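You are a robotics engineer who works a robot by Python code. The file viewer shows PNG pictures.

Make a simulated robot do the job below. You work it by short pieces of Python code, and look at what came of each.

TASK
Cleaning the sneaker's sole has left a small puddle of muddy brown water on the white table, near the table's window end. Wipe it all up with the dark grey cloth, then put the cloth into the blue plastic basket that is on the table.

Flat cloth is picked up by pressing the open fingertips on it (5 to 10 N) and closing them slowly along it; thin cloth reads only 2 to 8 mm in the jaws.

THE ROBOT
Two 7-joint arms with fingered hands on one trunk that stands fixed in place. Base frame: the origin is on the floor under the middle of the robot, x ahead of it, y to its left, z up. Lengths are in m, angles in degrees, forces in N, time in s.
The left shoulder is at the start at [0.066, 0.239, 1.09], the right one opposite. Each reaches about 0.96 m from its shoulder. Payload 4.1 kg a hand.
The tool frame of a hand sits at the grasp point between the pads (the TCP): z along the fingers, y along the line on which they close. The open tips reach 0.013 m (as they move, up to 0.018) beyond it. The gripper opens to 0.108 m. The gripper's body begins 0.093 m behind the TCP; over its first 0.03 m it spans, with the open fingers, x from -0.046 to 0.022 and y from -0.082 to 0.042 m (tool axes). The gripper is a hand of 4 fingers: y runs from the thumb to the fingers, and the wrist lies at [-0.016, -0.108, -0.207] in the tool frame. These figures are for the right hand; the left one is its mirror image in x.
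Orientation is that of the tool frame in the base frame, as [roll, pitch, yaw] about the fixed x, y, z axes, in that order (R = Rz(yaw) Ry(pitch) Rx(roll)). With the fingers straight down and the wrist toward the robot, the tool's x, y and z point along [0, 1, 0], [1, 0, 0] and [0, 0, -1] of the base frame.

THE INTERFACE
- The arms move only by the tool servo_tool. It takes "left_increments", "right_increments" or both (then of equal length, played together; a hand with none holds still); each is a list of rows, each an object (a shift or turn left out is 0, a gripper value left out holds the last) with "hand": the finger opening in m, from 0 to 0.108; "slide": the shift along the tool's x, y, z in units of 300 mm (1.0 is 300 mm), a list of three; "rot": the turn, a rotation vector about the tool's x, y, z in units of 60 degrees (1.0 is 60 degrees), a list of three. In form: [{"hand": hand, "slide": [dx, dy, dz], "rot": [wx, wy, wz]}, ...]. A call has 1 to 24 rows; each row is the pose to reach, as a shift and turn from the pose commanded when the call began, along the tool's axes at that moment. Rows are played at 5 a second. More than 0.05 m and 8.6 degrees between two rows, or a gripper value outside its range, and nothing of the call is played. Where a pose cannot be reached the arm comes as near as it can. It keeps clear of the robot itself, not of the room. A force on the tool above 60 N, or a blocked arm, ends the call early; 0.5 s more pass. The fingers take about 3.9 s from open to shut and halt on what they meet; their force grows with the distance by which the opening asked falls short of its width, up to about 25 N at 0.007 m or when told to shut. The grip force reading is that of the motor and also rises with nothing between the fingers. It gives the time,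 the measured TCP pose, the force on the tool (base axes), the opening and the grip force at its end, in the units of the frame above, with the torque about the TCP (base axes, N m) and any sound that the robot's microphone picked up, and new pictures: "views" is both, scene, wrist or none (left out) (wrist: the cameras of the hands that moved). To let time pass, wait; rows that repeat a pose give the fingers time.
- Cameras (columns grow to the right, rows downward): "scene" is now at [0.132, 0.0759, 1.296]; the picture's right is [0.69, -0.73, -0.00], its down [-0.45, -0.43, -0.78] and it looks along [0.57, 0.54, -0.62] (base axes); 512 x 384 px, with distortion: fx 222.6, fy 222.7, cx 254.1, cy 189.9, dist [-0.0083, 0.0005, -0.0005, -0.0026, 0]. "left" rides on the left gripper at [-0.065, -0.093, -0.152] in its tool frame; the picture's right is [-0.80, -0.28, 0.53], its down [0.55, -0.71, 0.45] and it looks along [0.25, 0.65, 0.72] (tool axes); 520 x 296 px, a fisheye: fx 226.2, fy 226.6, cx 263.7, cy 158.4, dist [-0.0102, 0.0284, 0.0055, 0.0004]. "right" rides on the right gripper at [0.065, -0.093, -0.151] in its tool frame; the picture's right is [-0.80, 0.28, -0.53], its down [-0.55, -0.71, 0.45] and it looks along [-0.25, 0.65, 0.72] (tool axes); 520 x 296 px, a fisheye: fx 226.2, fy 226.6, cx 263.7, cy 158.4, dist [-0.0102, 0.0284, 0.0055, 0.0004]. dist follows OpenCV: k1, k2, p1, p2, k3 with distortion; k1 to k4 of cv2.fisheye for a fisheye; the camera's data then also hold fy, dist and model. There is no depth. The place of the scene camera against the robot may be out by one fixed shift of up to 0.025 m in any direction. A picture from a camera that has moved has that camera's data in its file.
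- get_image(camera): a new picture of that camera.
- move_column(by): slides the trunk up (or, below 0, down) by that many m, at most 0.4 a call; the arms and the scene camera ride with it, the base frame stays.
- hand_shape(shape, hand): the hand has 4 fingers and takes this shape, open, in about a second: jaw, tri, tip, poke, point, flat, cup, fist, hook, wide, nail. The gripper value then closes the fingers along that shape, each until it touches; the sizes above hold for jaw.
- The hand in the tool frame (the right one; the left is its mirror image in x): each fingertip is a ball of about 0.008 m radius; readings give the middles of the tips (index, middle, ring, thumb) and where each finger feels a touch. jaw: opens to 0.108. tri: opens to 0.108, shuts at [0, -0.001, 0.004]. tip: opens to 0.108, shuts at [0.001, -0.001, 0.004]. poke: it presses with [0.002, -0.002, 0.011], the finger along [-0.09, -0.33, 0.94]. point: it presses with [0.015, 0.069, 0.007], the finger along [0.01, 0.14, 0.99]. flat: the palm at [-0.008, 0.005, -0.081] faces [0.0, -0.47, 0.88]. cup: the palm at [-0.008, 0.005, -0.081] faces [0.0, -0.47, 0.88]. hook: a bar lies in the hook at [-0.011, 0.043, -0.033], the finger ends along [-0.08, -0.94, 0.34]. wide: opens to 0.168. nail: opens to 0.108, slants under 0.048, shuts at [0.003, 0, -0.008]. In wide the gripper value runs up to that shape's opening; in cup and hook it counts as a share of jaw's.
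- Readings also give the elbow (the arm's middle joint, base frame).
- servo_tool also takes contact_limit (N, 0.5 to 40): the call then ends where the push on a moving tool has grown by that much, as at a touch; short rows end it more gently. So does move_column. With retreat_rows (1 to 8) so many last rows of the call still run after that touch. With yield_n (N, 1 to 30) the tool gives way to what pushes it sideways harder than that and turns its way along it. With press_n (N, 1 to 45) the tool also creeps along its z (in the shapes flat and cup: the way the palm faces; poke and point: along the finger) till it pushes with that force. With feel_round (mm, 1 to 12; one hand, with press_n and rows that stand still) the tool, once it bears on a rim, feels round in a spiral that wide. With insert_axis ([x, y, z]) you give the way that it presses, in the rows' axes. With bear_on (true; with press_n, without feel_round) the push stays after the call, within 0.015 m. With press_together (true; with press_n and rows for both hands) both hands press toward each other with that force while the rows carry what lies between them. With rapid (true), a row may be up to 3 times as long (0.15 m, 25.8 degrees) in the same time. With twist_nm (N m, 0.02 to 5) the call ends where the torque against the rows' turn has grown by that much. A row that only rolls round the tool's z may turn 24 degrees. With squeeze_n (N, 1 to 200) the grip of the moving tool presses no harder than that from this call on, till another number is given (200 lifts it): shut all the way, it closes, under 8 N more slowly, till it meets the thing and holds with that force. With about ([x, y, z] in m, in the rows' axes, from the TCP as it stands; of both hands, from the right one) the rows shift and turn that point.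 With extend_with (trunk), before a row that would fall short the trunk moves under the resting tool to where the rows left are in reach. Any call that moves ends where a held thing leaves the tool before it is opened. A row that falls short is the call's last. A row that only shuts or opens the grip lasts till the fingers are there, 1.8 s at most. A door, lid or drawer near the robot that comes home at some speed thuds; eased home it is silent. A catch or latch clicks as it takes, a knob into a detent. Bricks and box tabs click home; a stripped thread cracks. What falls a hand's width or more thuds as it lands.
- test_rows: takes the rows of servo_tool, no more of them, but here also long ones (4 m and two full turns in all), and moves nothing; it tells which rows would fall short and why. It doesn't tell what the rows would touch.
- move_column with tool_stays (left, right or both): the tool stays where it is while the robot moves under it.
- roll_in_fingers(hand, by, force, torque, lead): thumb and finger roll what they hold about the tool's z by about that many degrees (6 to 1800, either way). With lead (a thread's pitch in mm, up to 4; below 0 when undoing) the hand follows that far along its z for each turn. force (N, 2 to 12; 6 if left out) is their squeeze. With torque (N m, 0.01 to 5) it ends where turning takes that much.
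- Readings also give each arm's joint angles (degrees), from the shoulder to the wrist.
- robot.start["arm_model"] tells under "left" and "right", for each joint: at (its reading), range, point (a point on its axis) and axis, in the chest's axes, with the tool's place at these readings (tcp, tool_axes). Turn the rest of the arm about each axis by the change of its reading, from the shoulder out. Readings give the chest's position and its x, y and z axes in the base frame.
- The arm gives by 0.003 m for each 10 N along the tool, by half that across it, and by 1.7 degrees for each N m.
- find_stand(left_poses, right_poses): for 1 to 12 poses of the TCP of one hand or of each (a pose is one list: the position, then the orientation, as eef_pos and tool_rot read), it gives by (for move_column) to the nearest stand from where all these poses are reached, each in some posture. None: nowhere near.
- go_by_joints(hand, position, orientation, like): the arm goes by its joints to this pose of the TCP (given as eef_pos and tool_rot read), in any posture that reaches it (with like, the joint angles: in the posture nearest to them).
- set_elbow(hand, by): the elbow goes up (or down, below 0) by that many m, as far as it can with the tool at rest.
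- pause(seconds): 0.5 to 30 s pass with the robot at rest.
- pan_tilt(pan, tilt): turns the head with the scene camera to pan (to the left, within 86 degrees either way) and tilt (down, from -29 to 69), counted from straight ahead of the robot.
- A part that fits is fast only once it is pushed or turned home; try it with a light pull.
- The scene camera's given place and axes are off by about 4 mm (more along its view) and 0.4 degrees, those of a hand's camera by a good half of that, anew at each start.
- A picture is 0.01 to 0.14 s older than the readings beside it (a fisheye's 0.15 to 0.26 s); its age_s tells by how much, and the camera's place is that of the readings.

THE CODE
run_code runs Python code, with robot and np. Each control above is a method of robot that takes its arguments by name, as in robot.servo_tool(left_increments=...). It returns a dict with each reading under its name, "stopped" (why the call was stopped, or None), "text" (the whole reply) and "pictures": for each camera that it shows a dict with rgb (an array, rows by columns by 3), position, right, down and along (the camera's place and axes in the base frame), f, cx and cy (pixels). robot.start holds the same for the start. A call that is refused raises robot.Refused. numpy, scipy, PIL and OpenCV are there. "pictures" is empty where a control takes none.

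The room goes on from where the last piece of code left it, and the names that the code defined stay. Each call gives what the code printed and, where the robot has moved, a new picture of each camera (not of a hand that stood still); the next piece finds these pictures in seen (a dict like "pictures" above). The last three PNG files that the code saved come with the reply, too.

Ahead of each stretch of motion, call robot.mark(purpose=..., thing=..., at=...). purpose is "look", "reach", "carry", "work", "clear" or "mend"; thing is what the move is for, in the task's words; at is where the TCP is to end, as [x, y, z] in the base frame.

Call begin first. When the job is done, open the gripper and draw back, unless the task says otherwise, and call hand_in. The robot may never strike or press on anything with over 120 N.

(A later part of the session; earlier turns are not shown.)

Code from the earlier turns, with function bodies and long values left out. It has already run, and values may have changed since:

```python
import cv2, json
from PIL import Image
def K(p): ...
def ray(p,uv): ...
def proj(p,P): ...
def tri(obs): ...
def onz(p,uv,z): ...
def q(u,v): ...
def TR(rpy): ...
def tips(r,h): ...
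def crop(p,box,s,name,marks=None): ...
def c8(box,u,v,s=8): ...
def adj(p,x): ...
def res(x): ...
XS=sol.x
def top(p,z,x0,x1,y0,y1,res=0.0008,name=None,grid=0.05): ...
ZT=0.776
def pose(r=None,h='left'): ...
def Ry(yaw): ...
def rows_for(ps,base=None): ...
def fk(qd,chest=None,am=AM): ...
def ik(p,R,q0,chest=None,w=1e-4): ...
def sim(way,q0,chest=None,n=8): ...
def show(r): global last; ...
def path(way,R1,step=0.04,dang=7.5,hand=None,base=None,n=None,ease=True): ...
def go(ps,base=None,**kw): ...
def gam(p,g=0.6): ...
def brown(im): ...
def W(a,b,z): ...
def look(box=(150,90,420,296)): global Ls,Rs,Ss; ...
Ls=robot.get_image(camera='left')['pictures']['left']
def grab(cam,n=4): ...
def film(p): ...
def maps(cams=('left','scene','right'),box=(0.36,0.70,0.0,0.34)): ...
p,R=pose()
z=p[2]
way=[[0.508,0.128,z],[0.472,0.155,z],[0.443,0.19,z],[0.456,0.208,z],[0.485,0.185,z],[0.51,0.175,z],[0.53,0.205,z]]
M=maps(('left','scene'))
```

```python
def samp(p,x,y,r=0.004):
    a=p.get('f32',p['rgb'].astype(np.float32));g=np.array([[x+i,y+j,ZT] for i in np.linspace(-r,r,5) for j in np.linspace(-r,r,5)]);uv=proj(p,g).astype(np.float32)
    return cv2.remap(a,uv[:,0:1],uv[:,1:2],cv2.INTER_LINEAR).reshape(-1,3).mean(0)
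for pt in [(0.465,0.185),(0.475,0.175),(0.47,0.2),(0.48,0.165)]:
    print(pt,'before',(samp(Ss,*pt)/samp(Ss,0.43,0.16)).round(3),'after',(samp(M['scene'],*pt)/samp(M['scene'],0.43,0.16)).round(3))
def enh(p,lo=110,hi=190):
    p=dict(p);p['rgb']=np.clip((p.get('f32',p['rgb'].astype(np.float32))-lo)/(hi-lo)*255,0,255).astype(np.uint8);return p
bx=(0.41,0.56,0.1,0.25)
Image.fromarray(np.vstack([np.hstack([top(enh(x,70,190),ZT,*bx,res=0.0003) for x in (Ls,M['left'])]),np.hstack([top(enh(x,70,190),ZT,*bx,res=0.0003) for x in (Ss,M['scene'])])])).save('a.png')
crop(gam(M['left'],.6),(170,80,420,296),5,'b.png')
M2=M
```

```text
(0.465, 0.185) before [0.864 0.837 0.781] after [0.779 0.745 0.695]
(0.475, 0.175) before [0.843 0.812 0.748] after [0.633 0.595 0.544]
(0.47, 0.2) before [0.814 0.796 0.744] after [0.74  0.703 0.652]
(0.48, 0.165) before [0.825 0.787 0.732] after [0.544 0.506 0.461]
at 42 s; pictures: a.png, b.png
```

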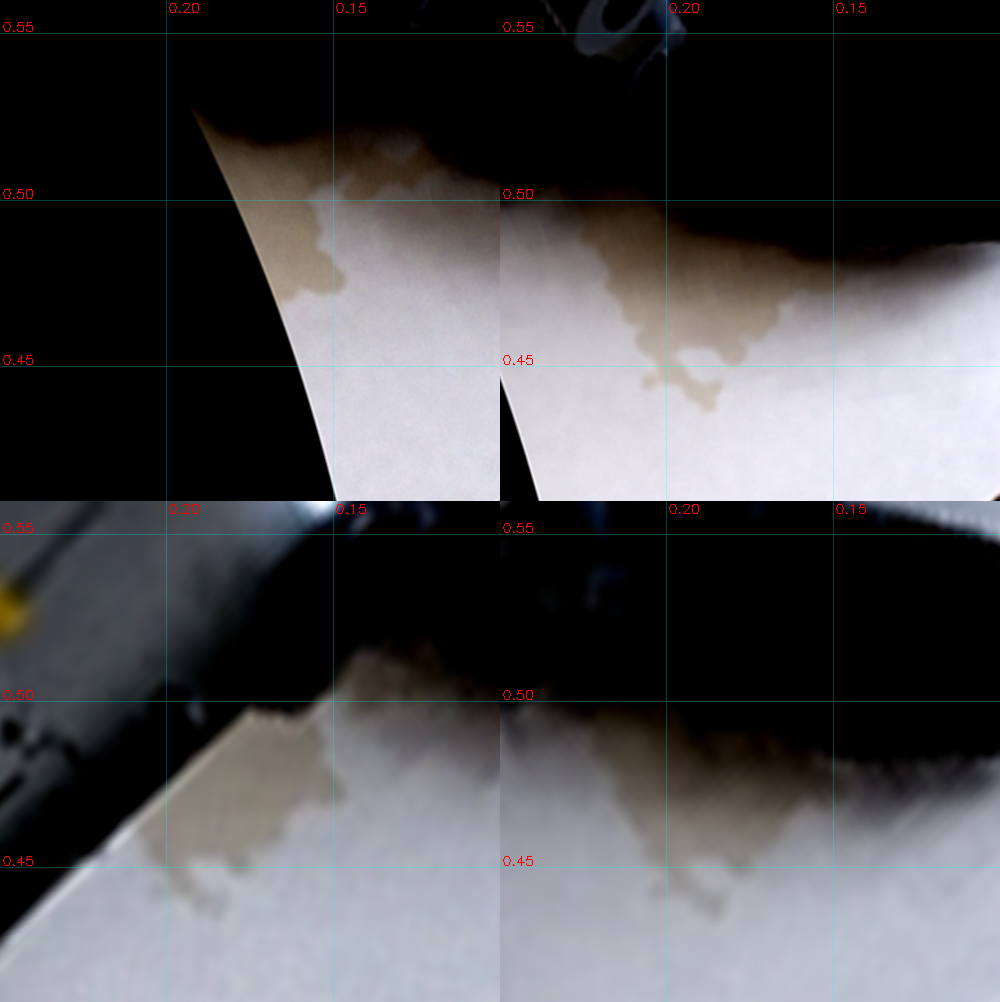

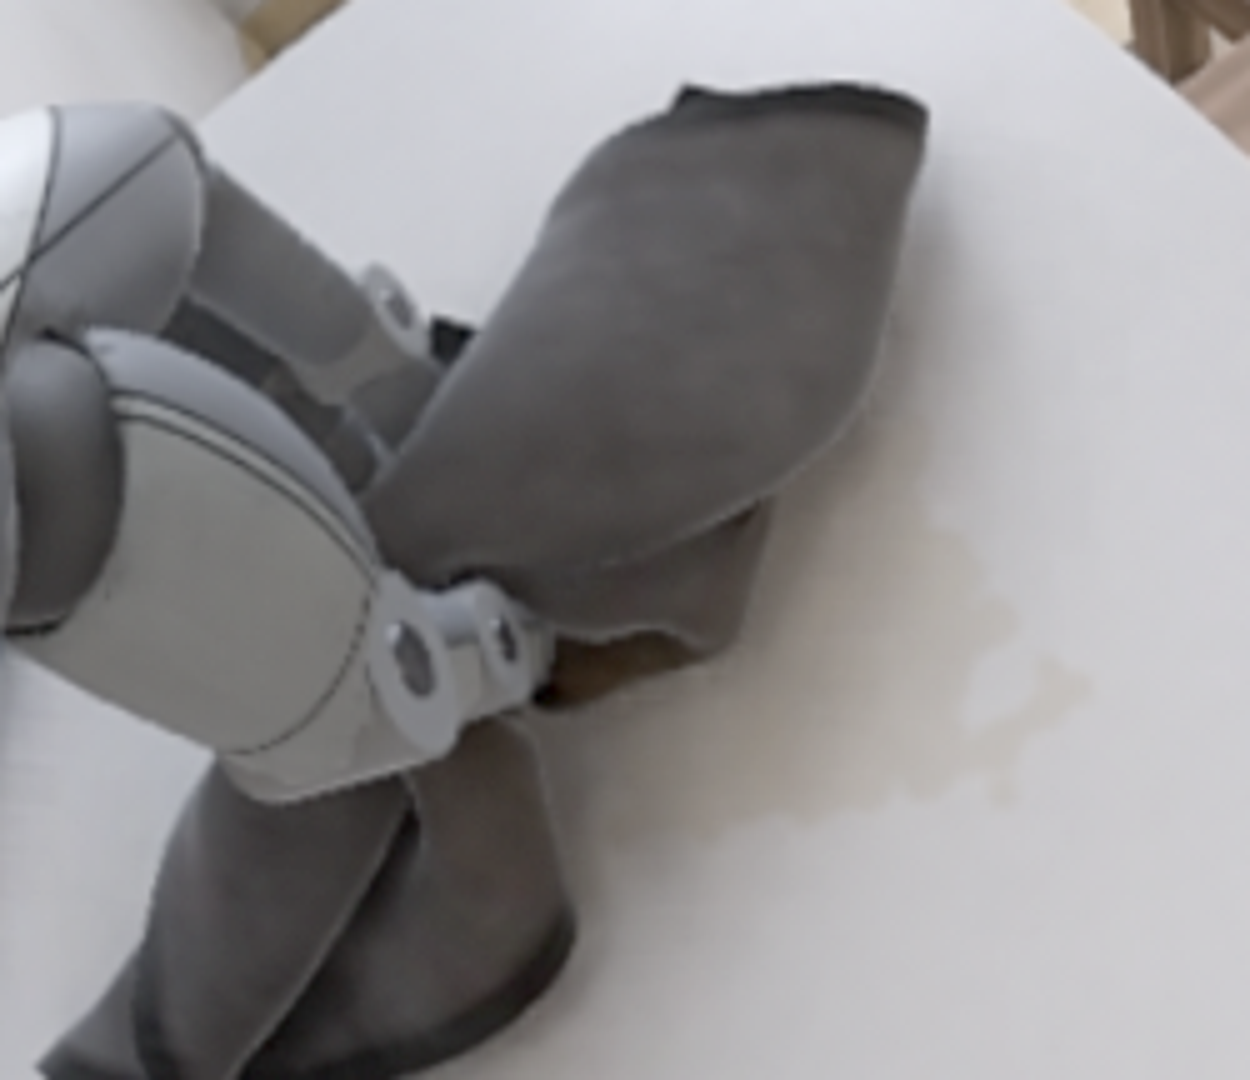

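```python
import time
for i in range(3):
    time.sleep(3.5);pp=robot.get_image(camera='left')
M3={'left':grab('left')}
Image.fromarray(np.hstack([top(enh(x,50,190),ZT,*bx,res=0.0003) for x in (M2['left'],M3['left'])])).save('d.png')
Rs=grab('right');Ss=grab('scene')
crop(gam(Rs,.6),(60,200,180,296),8,'b.png');crop(gam(Ss,.6),(260,250,370,360),8,'c.png')
```

```text
at 42 s; pictures: d.png, b.png, c.png
```

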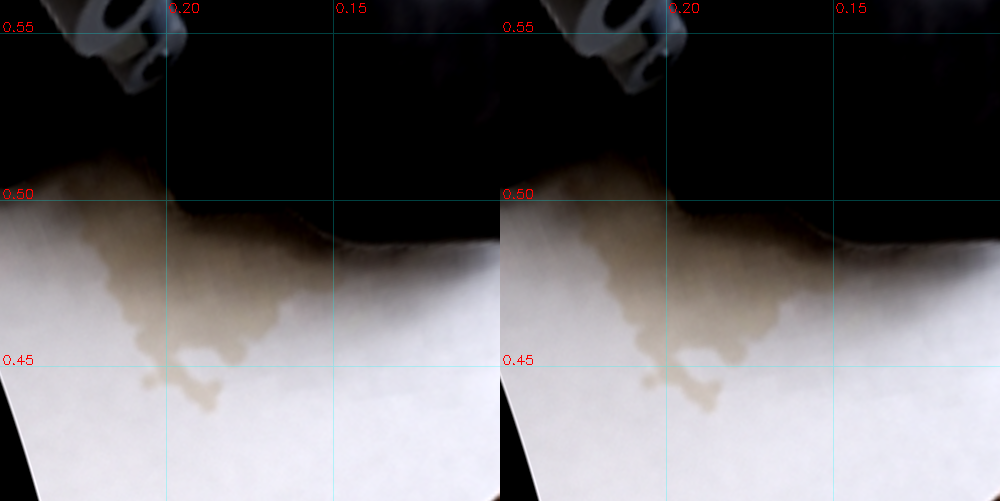

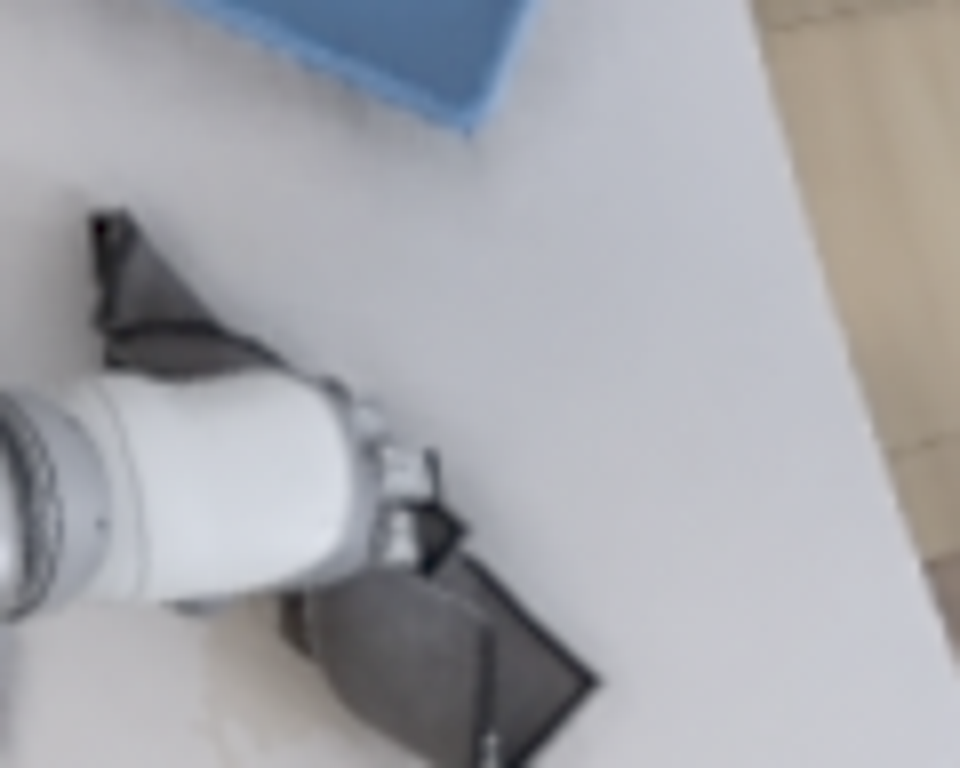

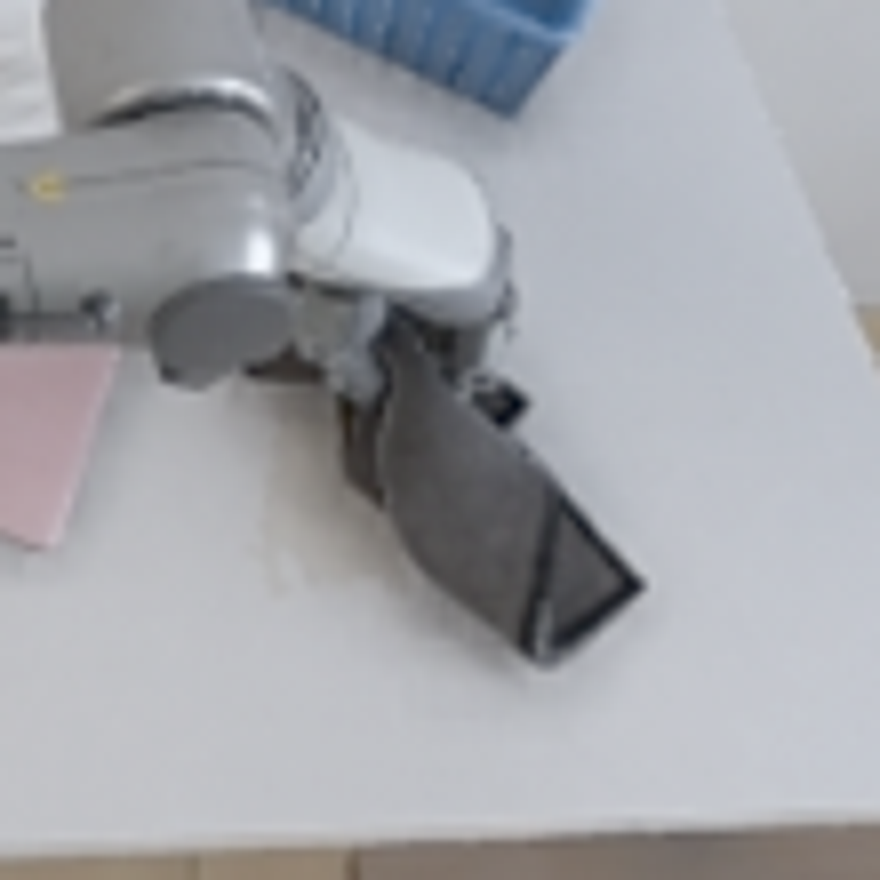

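```python
robot.mark(purpose='work',thing='dark grey cloth (turn a clean part under)',at=[0.54,0.235,0.93])
r=go(path([[0.532,0.208,0.85],[0.54,0.235,0.93]],Ry(45),step=0.028))
M4=maps()
crop(gam(M4['left'],.6),(170,60,430,296),4,'c.png')
```

```text
stopped: None
  time_s 45.0
  left_eef_pos [0.5404, 0.2356, 0.9262]
  left_tool_rot [-179.5, 0.1, 44.9]
  left_force [-0.4, 0.3, -0.7]
  left_wrist_torque [-0.04, -0.04, -0.03]
  left_opening 0.008
  left_grip_force 25.1
  left_shape jaw
  left_fingertips [[-0.0088, 0.0149, 0.0035], [0.0093, 0.0146, 0.0046], [0.0268, 0.008, 0.0007], [-0.0011, -0.0057, 0.0014]]
  left_joint angles [13.0, 44.9, -30.9, 117.9, 45.5, -63.2, 0.2]
  left_elbow [0.1771, 0.4943, 1.1008]
  left joints allow a turn about the tool's z of [210.0, -130.0]
  chest position [0.0054, 0.0023, 1.3684]
at 46 s; pictures: scene, left, a.png, b.png, c.png
```

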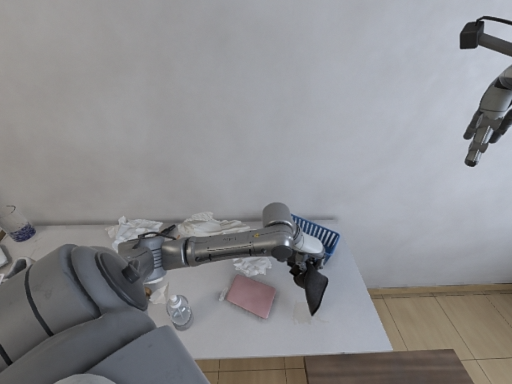

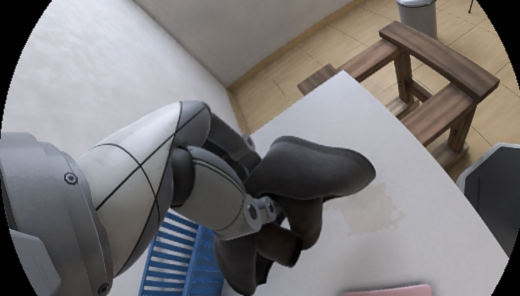

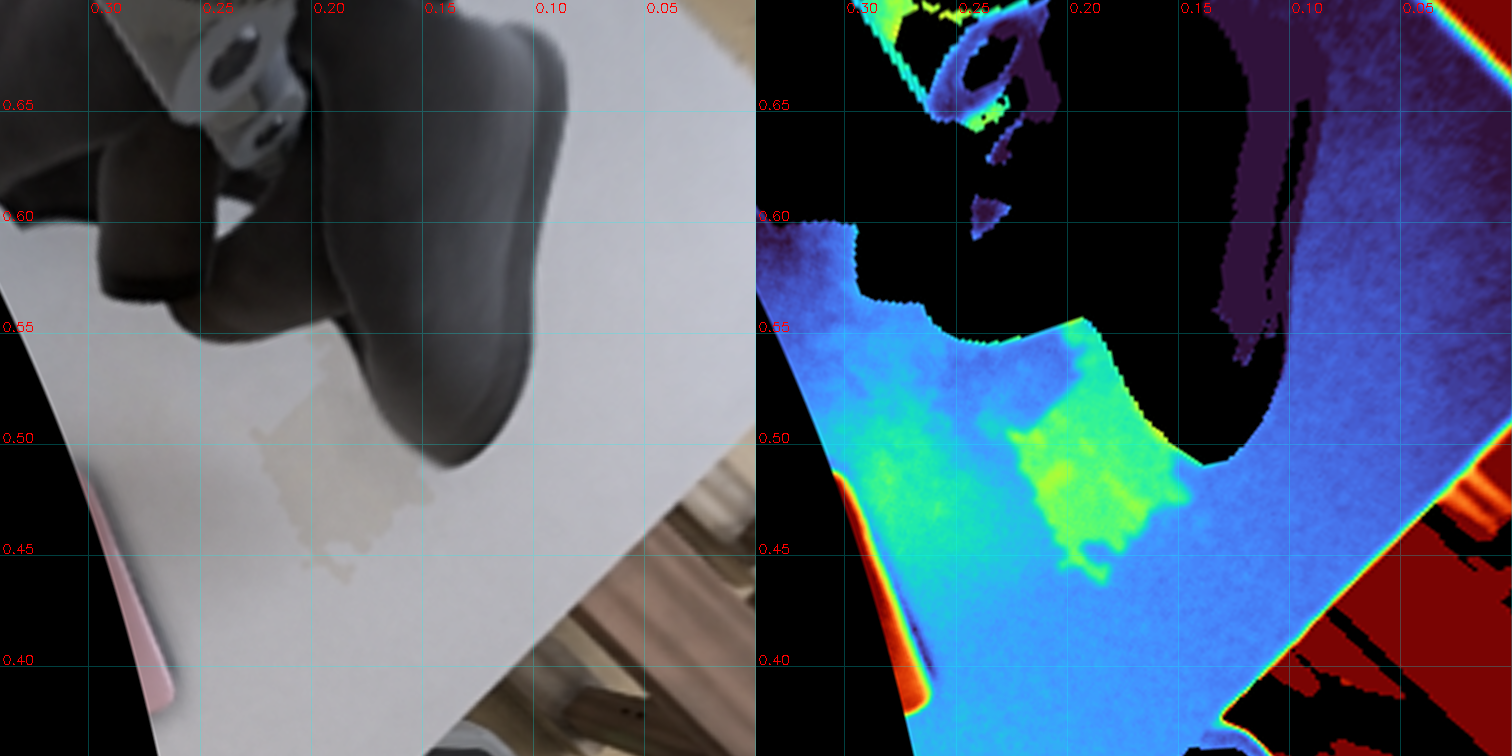

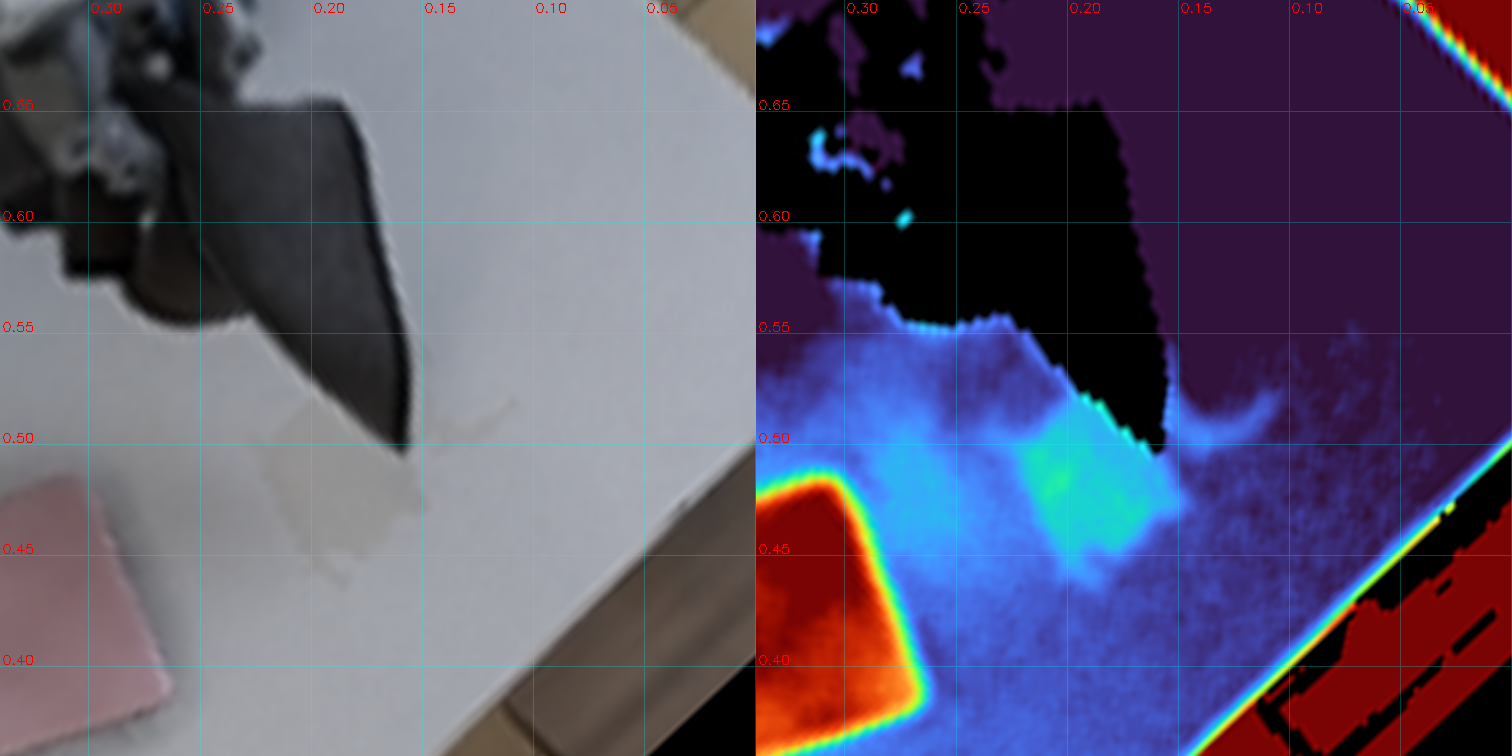

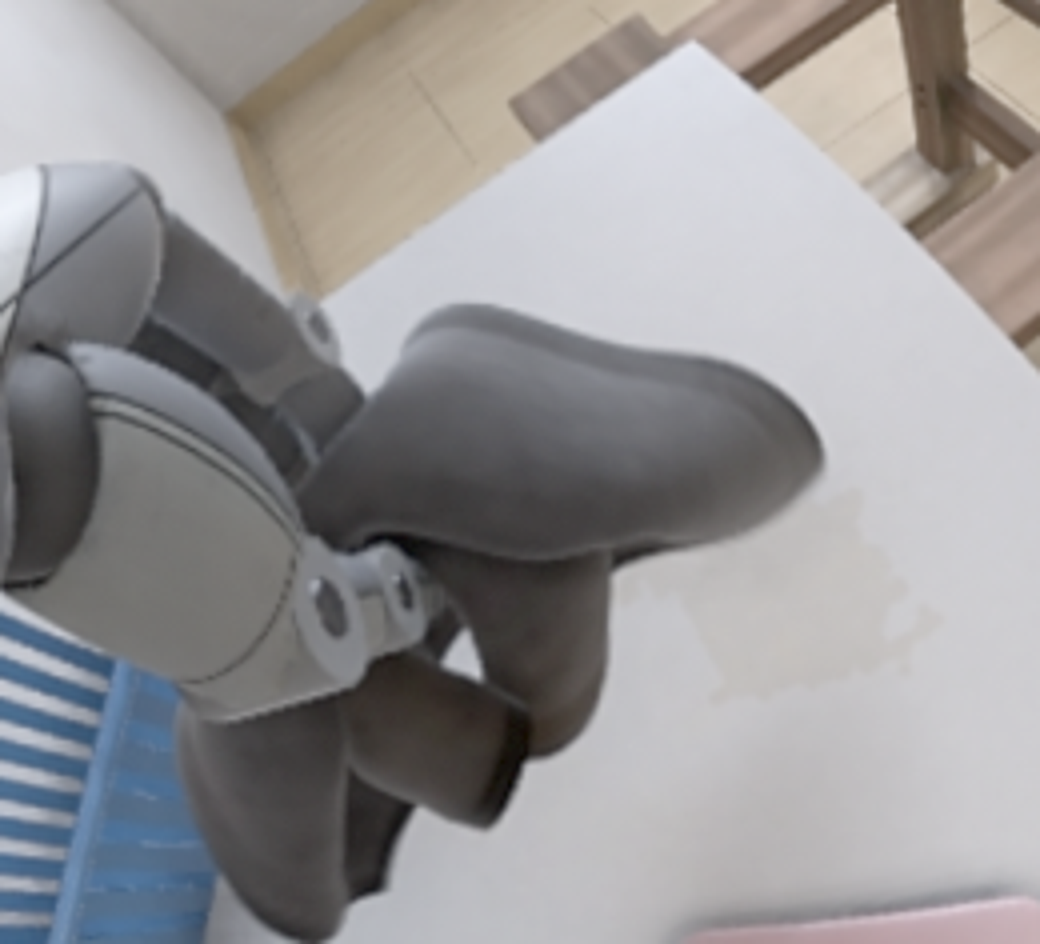

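```python
robot.mark(purpose='work',thing='dark grey cloth (turn a clean part under)',at=[0.558,0.118,0.80])
r=go(path([[0.515,0.238,0.89],[0.527,0.198,0.852],[0.545,0.155,0.822],[0.558,0.122,0.806]],Ry(45),step=0.018))
look(box=(150,60,450,296))
```

```text
stopped: None
  time_s 49.4
  left_eef_pos [0.5572, 0.1227, 0.8039]
  left_tool_rot [-179.9, -0.2, 44.7]
  left_force [-0.2, 0.7, 0.2]
  left_wrist_torque [-0.02, -0.02, -0.02]
  left_opening 0.008
  left_grip_force 25.5
  left_shape jaw
  left_fingertips [[-0.0088, 0.0149, 0.0035], [0.0093, 0.0146, 0.0046], [0.0268, 0.008, 0.0007], [-0.0011, -0.0057, 0.0014]]
  left_joint angles [14.8, 25.7, -40.6, 97.8, 29.4, -54.4, -1.3]
  left_elbow [0.1951, 0.3792, 1.0354]
  left joints allow a turn about the tool's z of [200.0, -70.0]
  chest position [0.0061, 0.0005, 1.3697]
at 49 s; pictures: scene, left, a.png, b.png, c.png
```

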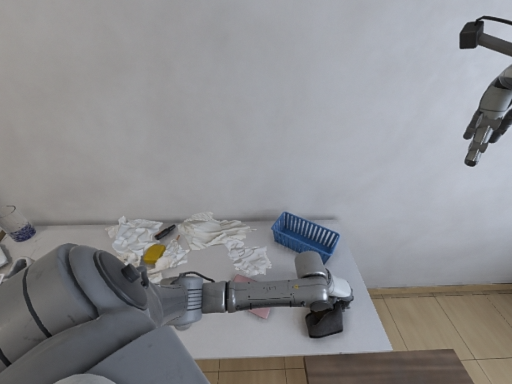

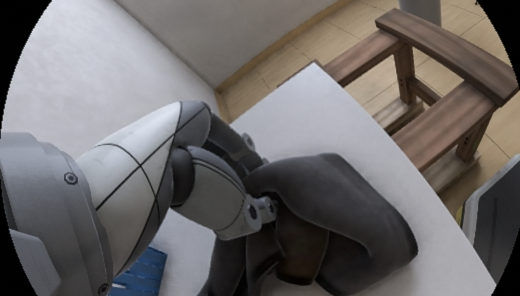

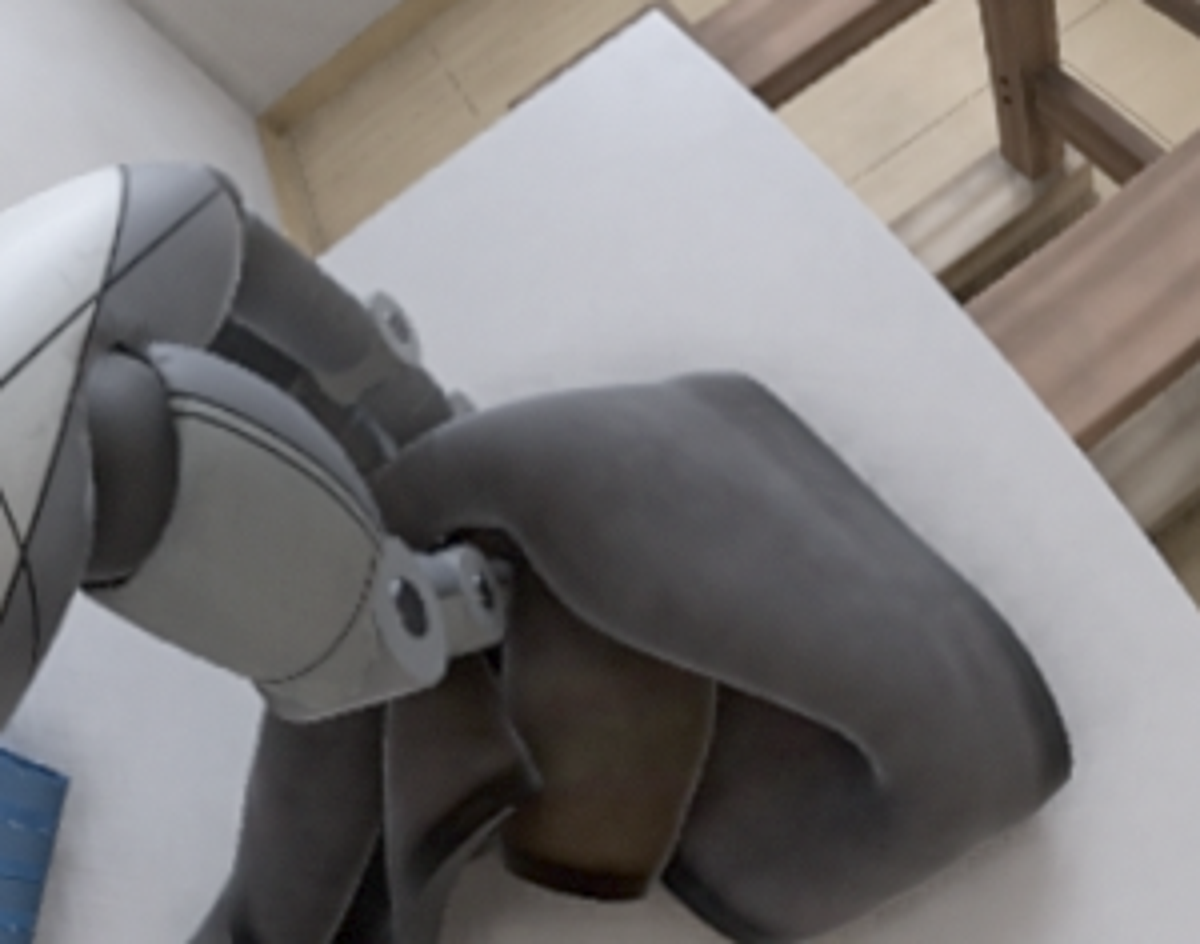

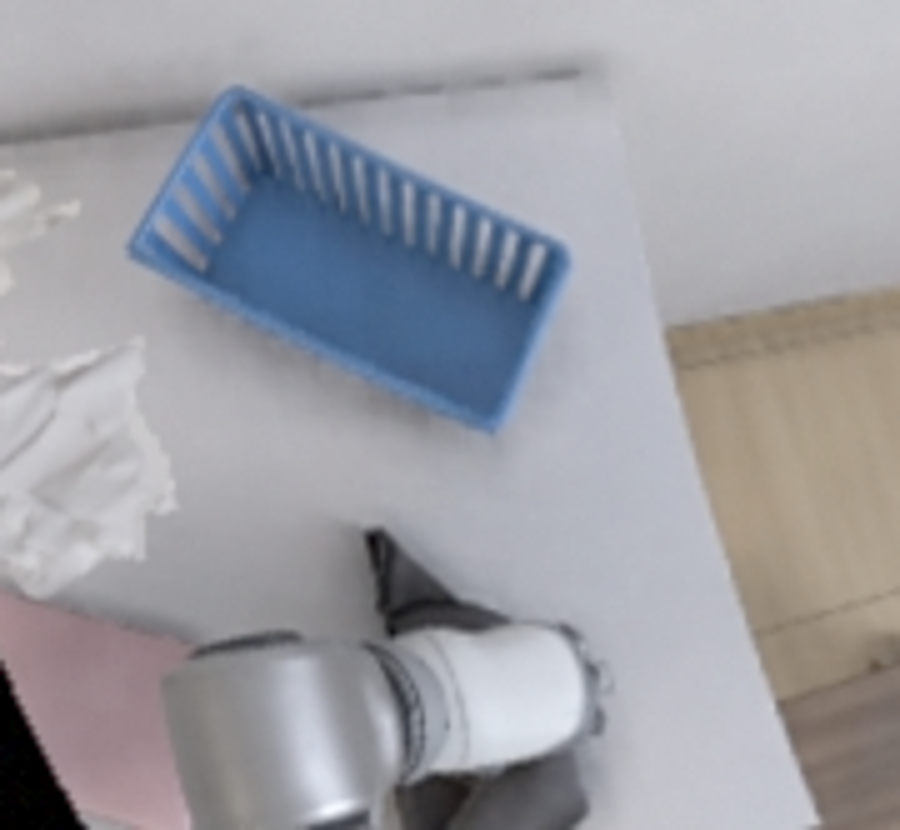

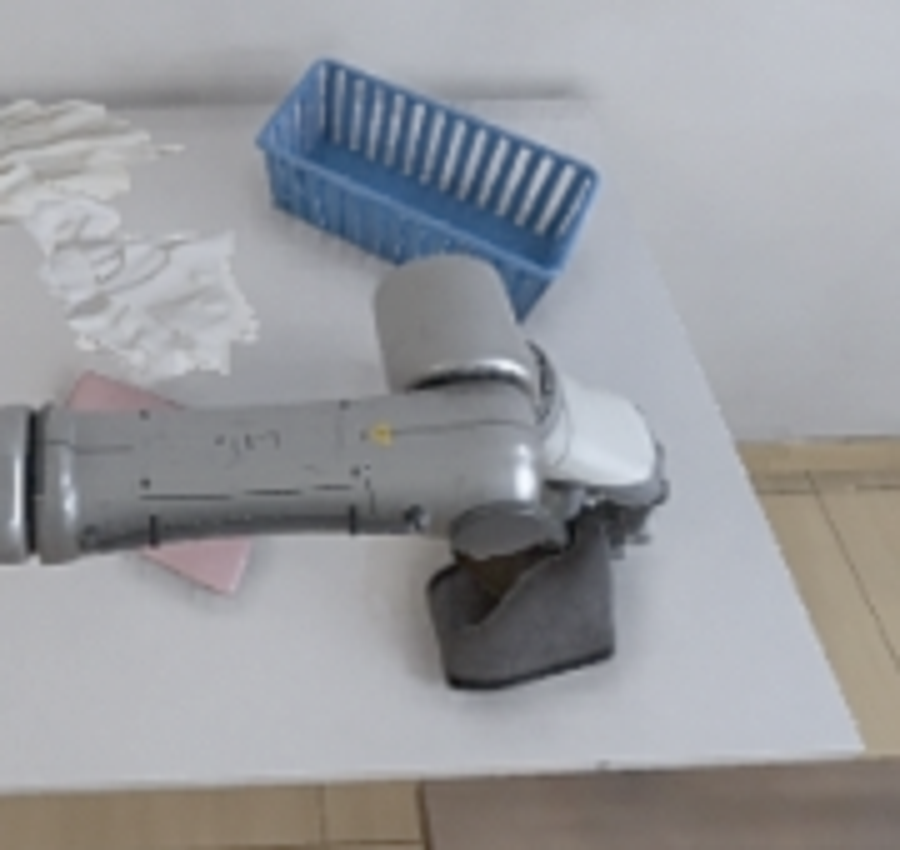

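```python
M5=maps(('left','scene'))
```

```text
at 49 s; pictures: a.png, b.png
```

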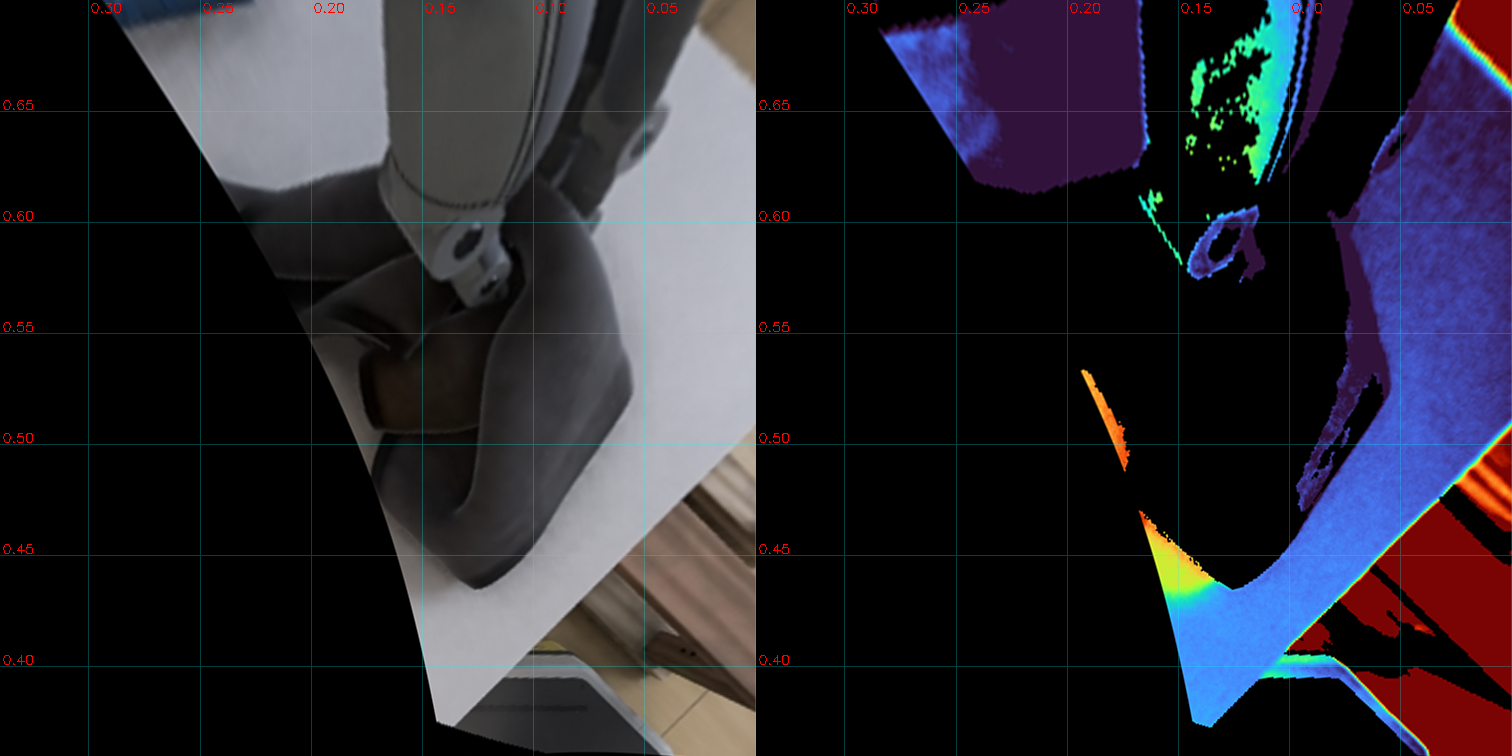

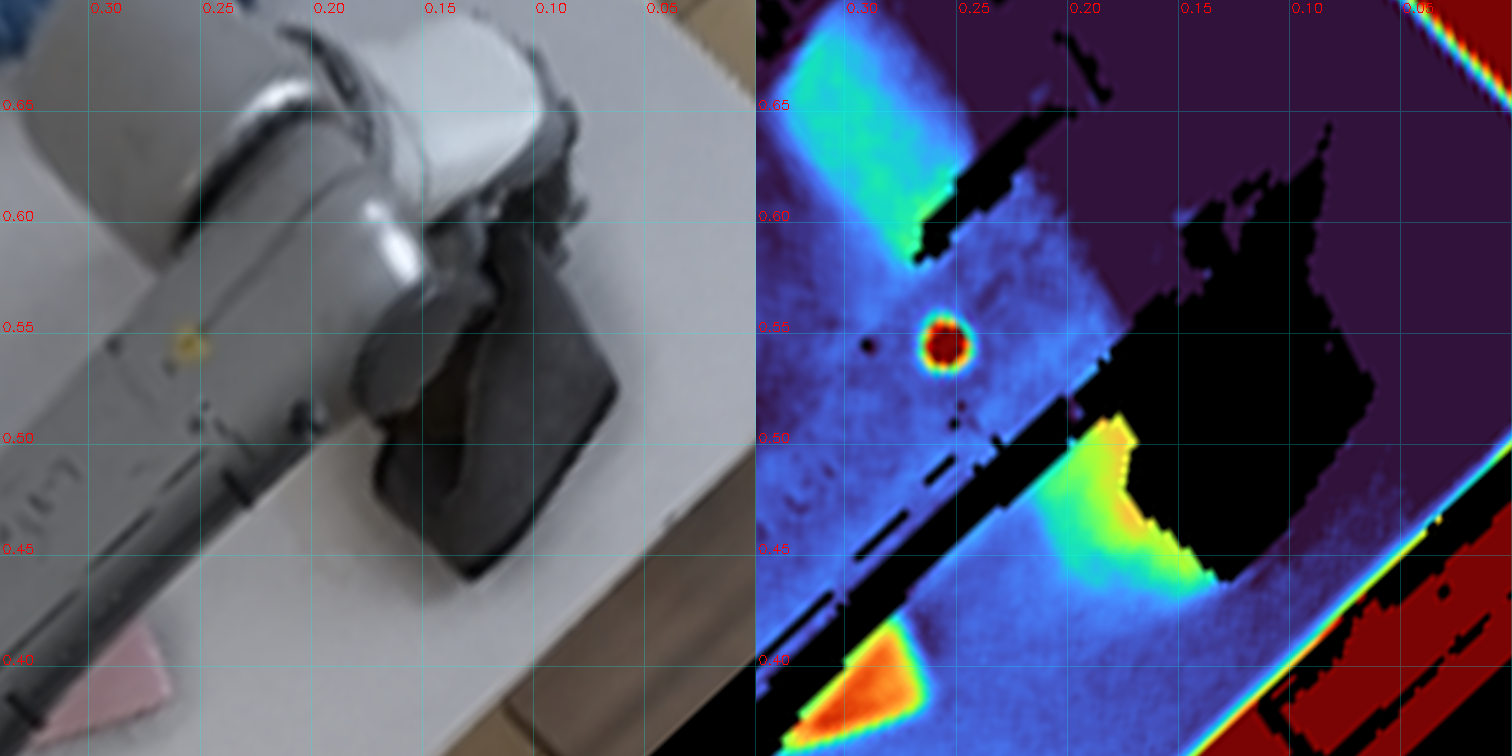

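```python
p,R=pose();z=p[2]-0.003
robot.mark(purpose='work',thing='puddle of muddy water',at=[0.5,0.218,0.798])
way=[[0.515,0.118,z],[0.47,0.155,z],[0.44,0.186,z],[0.465,0.204,z],[0.5,0.218,z]]
ps=[(np.array([0.555,0.120,z]),R,None),(np.array([0.552,0.119,z]),R,None)]
ps+=path(way,R,n=22,base=(ps[-1][0],R))
r=go(ps,press_n=6,views='wrist')
if r['stopped'] is None:
    Image.fromarray(gam(r['pictures']['left'],.7)['rgb']).resize((1040,592),Image.BICUBIC).save('d.png')
    p,R=pose();z=p[2]
    robot.mark(purpose='work',thing='puddle of muddy water',at=[0.548,0.2,float(z)])
    r=go(path([[0.507,0.203,z],[0.468,0.18,z],[0.48,0.167,z],[0.522,0.185,z],[0.522,0.165,z],[0.502,0.145,z],[0.525,0.143,z],[0.548,0.2,z]],R,n=24),press_n=6)
    M6=maps(('left','scene'))
```

```text
stopped: None
  time_s 54.7
  left_eef_pos [0.5014, 0.2153, 0.7952]
  left_tool_rot [179.9, -0.2, 44.8]
  left_force [-1.5, 0.0, 5.0]
  left_wrist_torque [0.01, 0.0, 0.01]
  left_opening 0.008
  left_grip_force 25.2
  left_shape jaw
  left_fingertips [[-0.0088, 0.0149, 0.0035], [0.0093, 0.0146, 0.0046], [0.0268, 0.008, 0.0007], [-0.0011, -0.0057, 0.0014]]
  left_joint angles [5.7, 38.2, -38.5, 105.9, 35.5, -48.1, -4.7]
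  left_elbow [0.1327, 0.4596, 1.0615]
  left joints allow a turn about the tool's z of [260.0, -90.0]
  chest position [0.0053, 0.0014, 1.3695]
stopped: None
  time_s 60.0
  left_eef_pos [0.5486, 0.2011, 0.7939]
  left_tool_rot [179.8, -0.2, 44.8]
  left_force [-1.4, -2.0, 4.4]
  left_wrist_torque [0.01, 0.01, 0.06]
  left_opening 0.008
  left_grip_force 25.4
  left_shape jaw
  left_fingertips [[-0.0088, 0.0149, 0.0035], [0.0093, 0.0146, 0.0046], [0.0268, 0.008, 0.0007], [-0.0011, -0.0057, 0.0014]]
  left_joint angles [12.4, 35.3, -39.7, 99.0, 37.9, -48.3, -5.6]
  left_elbow [0.1784, 0.4413, 1.0574]
  left joints allow a turn about the tool's z of [210.0, -90.0]
  chest position [0.0057, 0.0013, 1.3695]
at 60 s; pictures: scene, left, d.png, a.png, b.png
```

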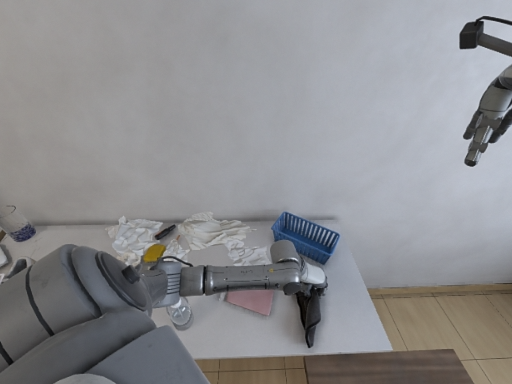

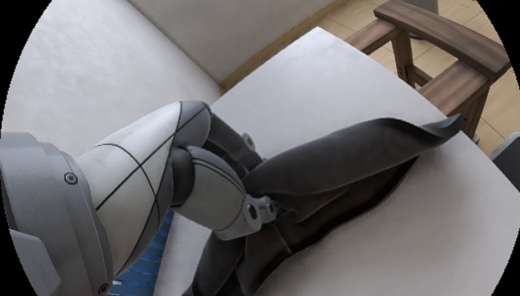

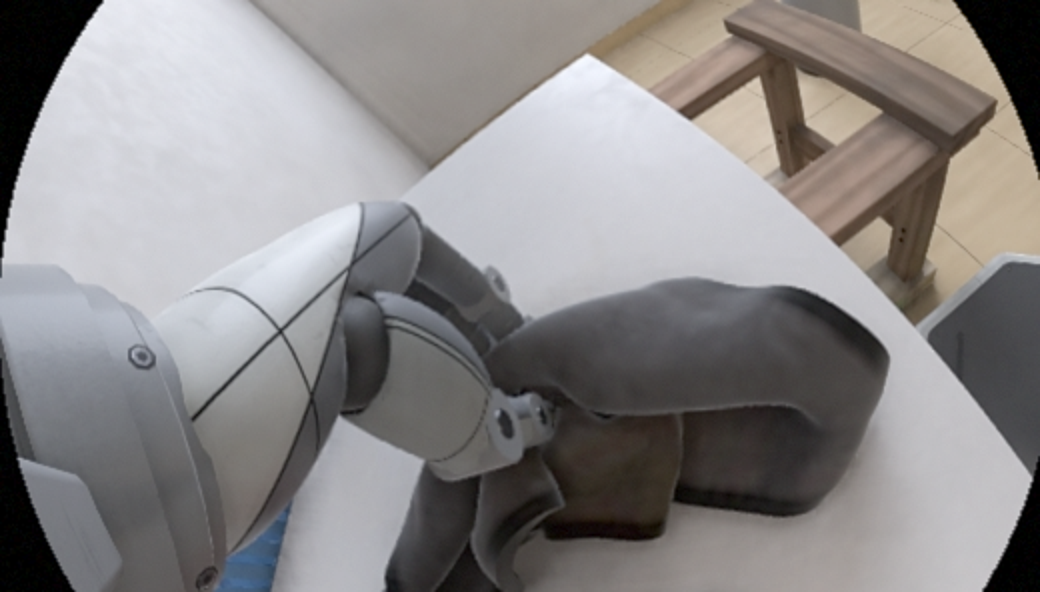

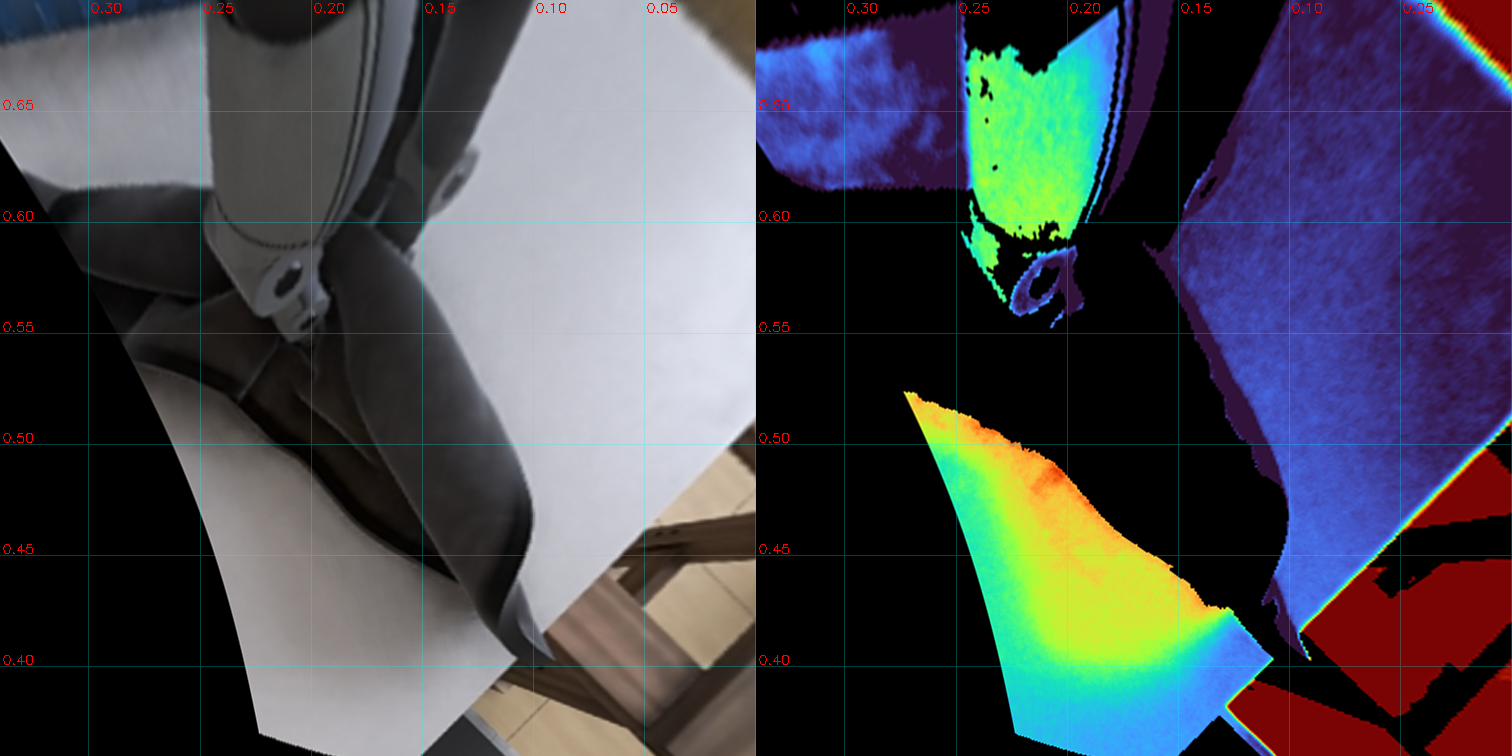

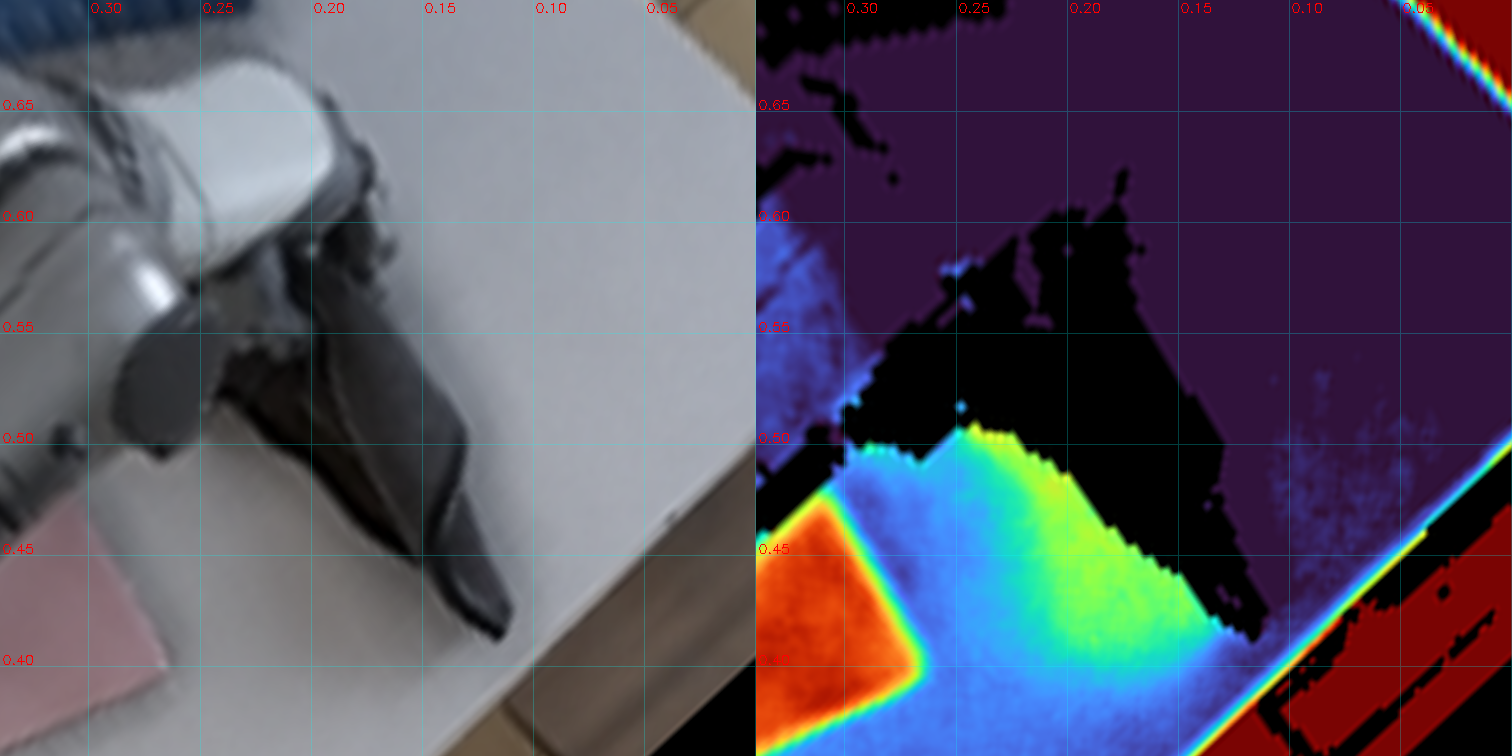

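```python
ps=path([[0.548,0.205,0.87],[0.555,0.22,0.945]],Ry(50),step=0.035,ease=False)
ps=[(np.array([0.5486,0.2015,0.803]),Ry(45),None)]+ps
ps+=path([[0.585,0.26,1.02],[0.66,0.33,1.05]],Ry(95),step=0.03,dang=6.5,base=ps[-1][:2])
print(len(ps),robot.test_rows(left_increments=rows_for(ps))['text'])
robot.mark(purpose='carry',thing='dark grey cloth',at=[0.66,0.33,1.05])
r=go(ps)
M7=maps(box=(0.30,0.68,0.0,0.36))
```

```text
15 every row is in reach
left fingertips at the last pose, as now bent (base frame): [[0.675, 0.323, 1.045], [0.673, 0.34, 1.045], [0.666, 0.358, 1.049], [0.654, 0.328, 1.047]]
stopped: None
  time_s 63.5
  left_eef_pos [0.659, 0.3329, 1.0498]
  left_tool_rot [179.9, -0.1, 95.2]
  left_force [0.1, 0.4, 0.6]
  left_wrist_torque [-0.02, -0.01, -0.08]
  left_opening 0.0082
  left_grip_force 25.0
  left_shape jaw
  left_fingertips [[-0.0089, 0.0142, 0.0036], [0.0093, 0.0146, 0.0046], [0.0268, 0.008, 0.0007], [-0.0011, -0.0057, 0.0014]]
  left_joint angles [26.1, 40.8, -21.1, 110.7, 26.3, -85.8, 40.8]
  left_elbow [0.2601, 0.4635, 1.1218]
  left joints allow a turn about the tool's z of [220.0, -180.0]
  chest position [0.006, 0.0017, 1.3698]
at 64 s; pictures: scene, left, a.png, b.png, c.png
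```

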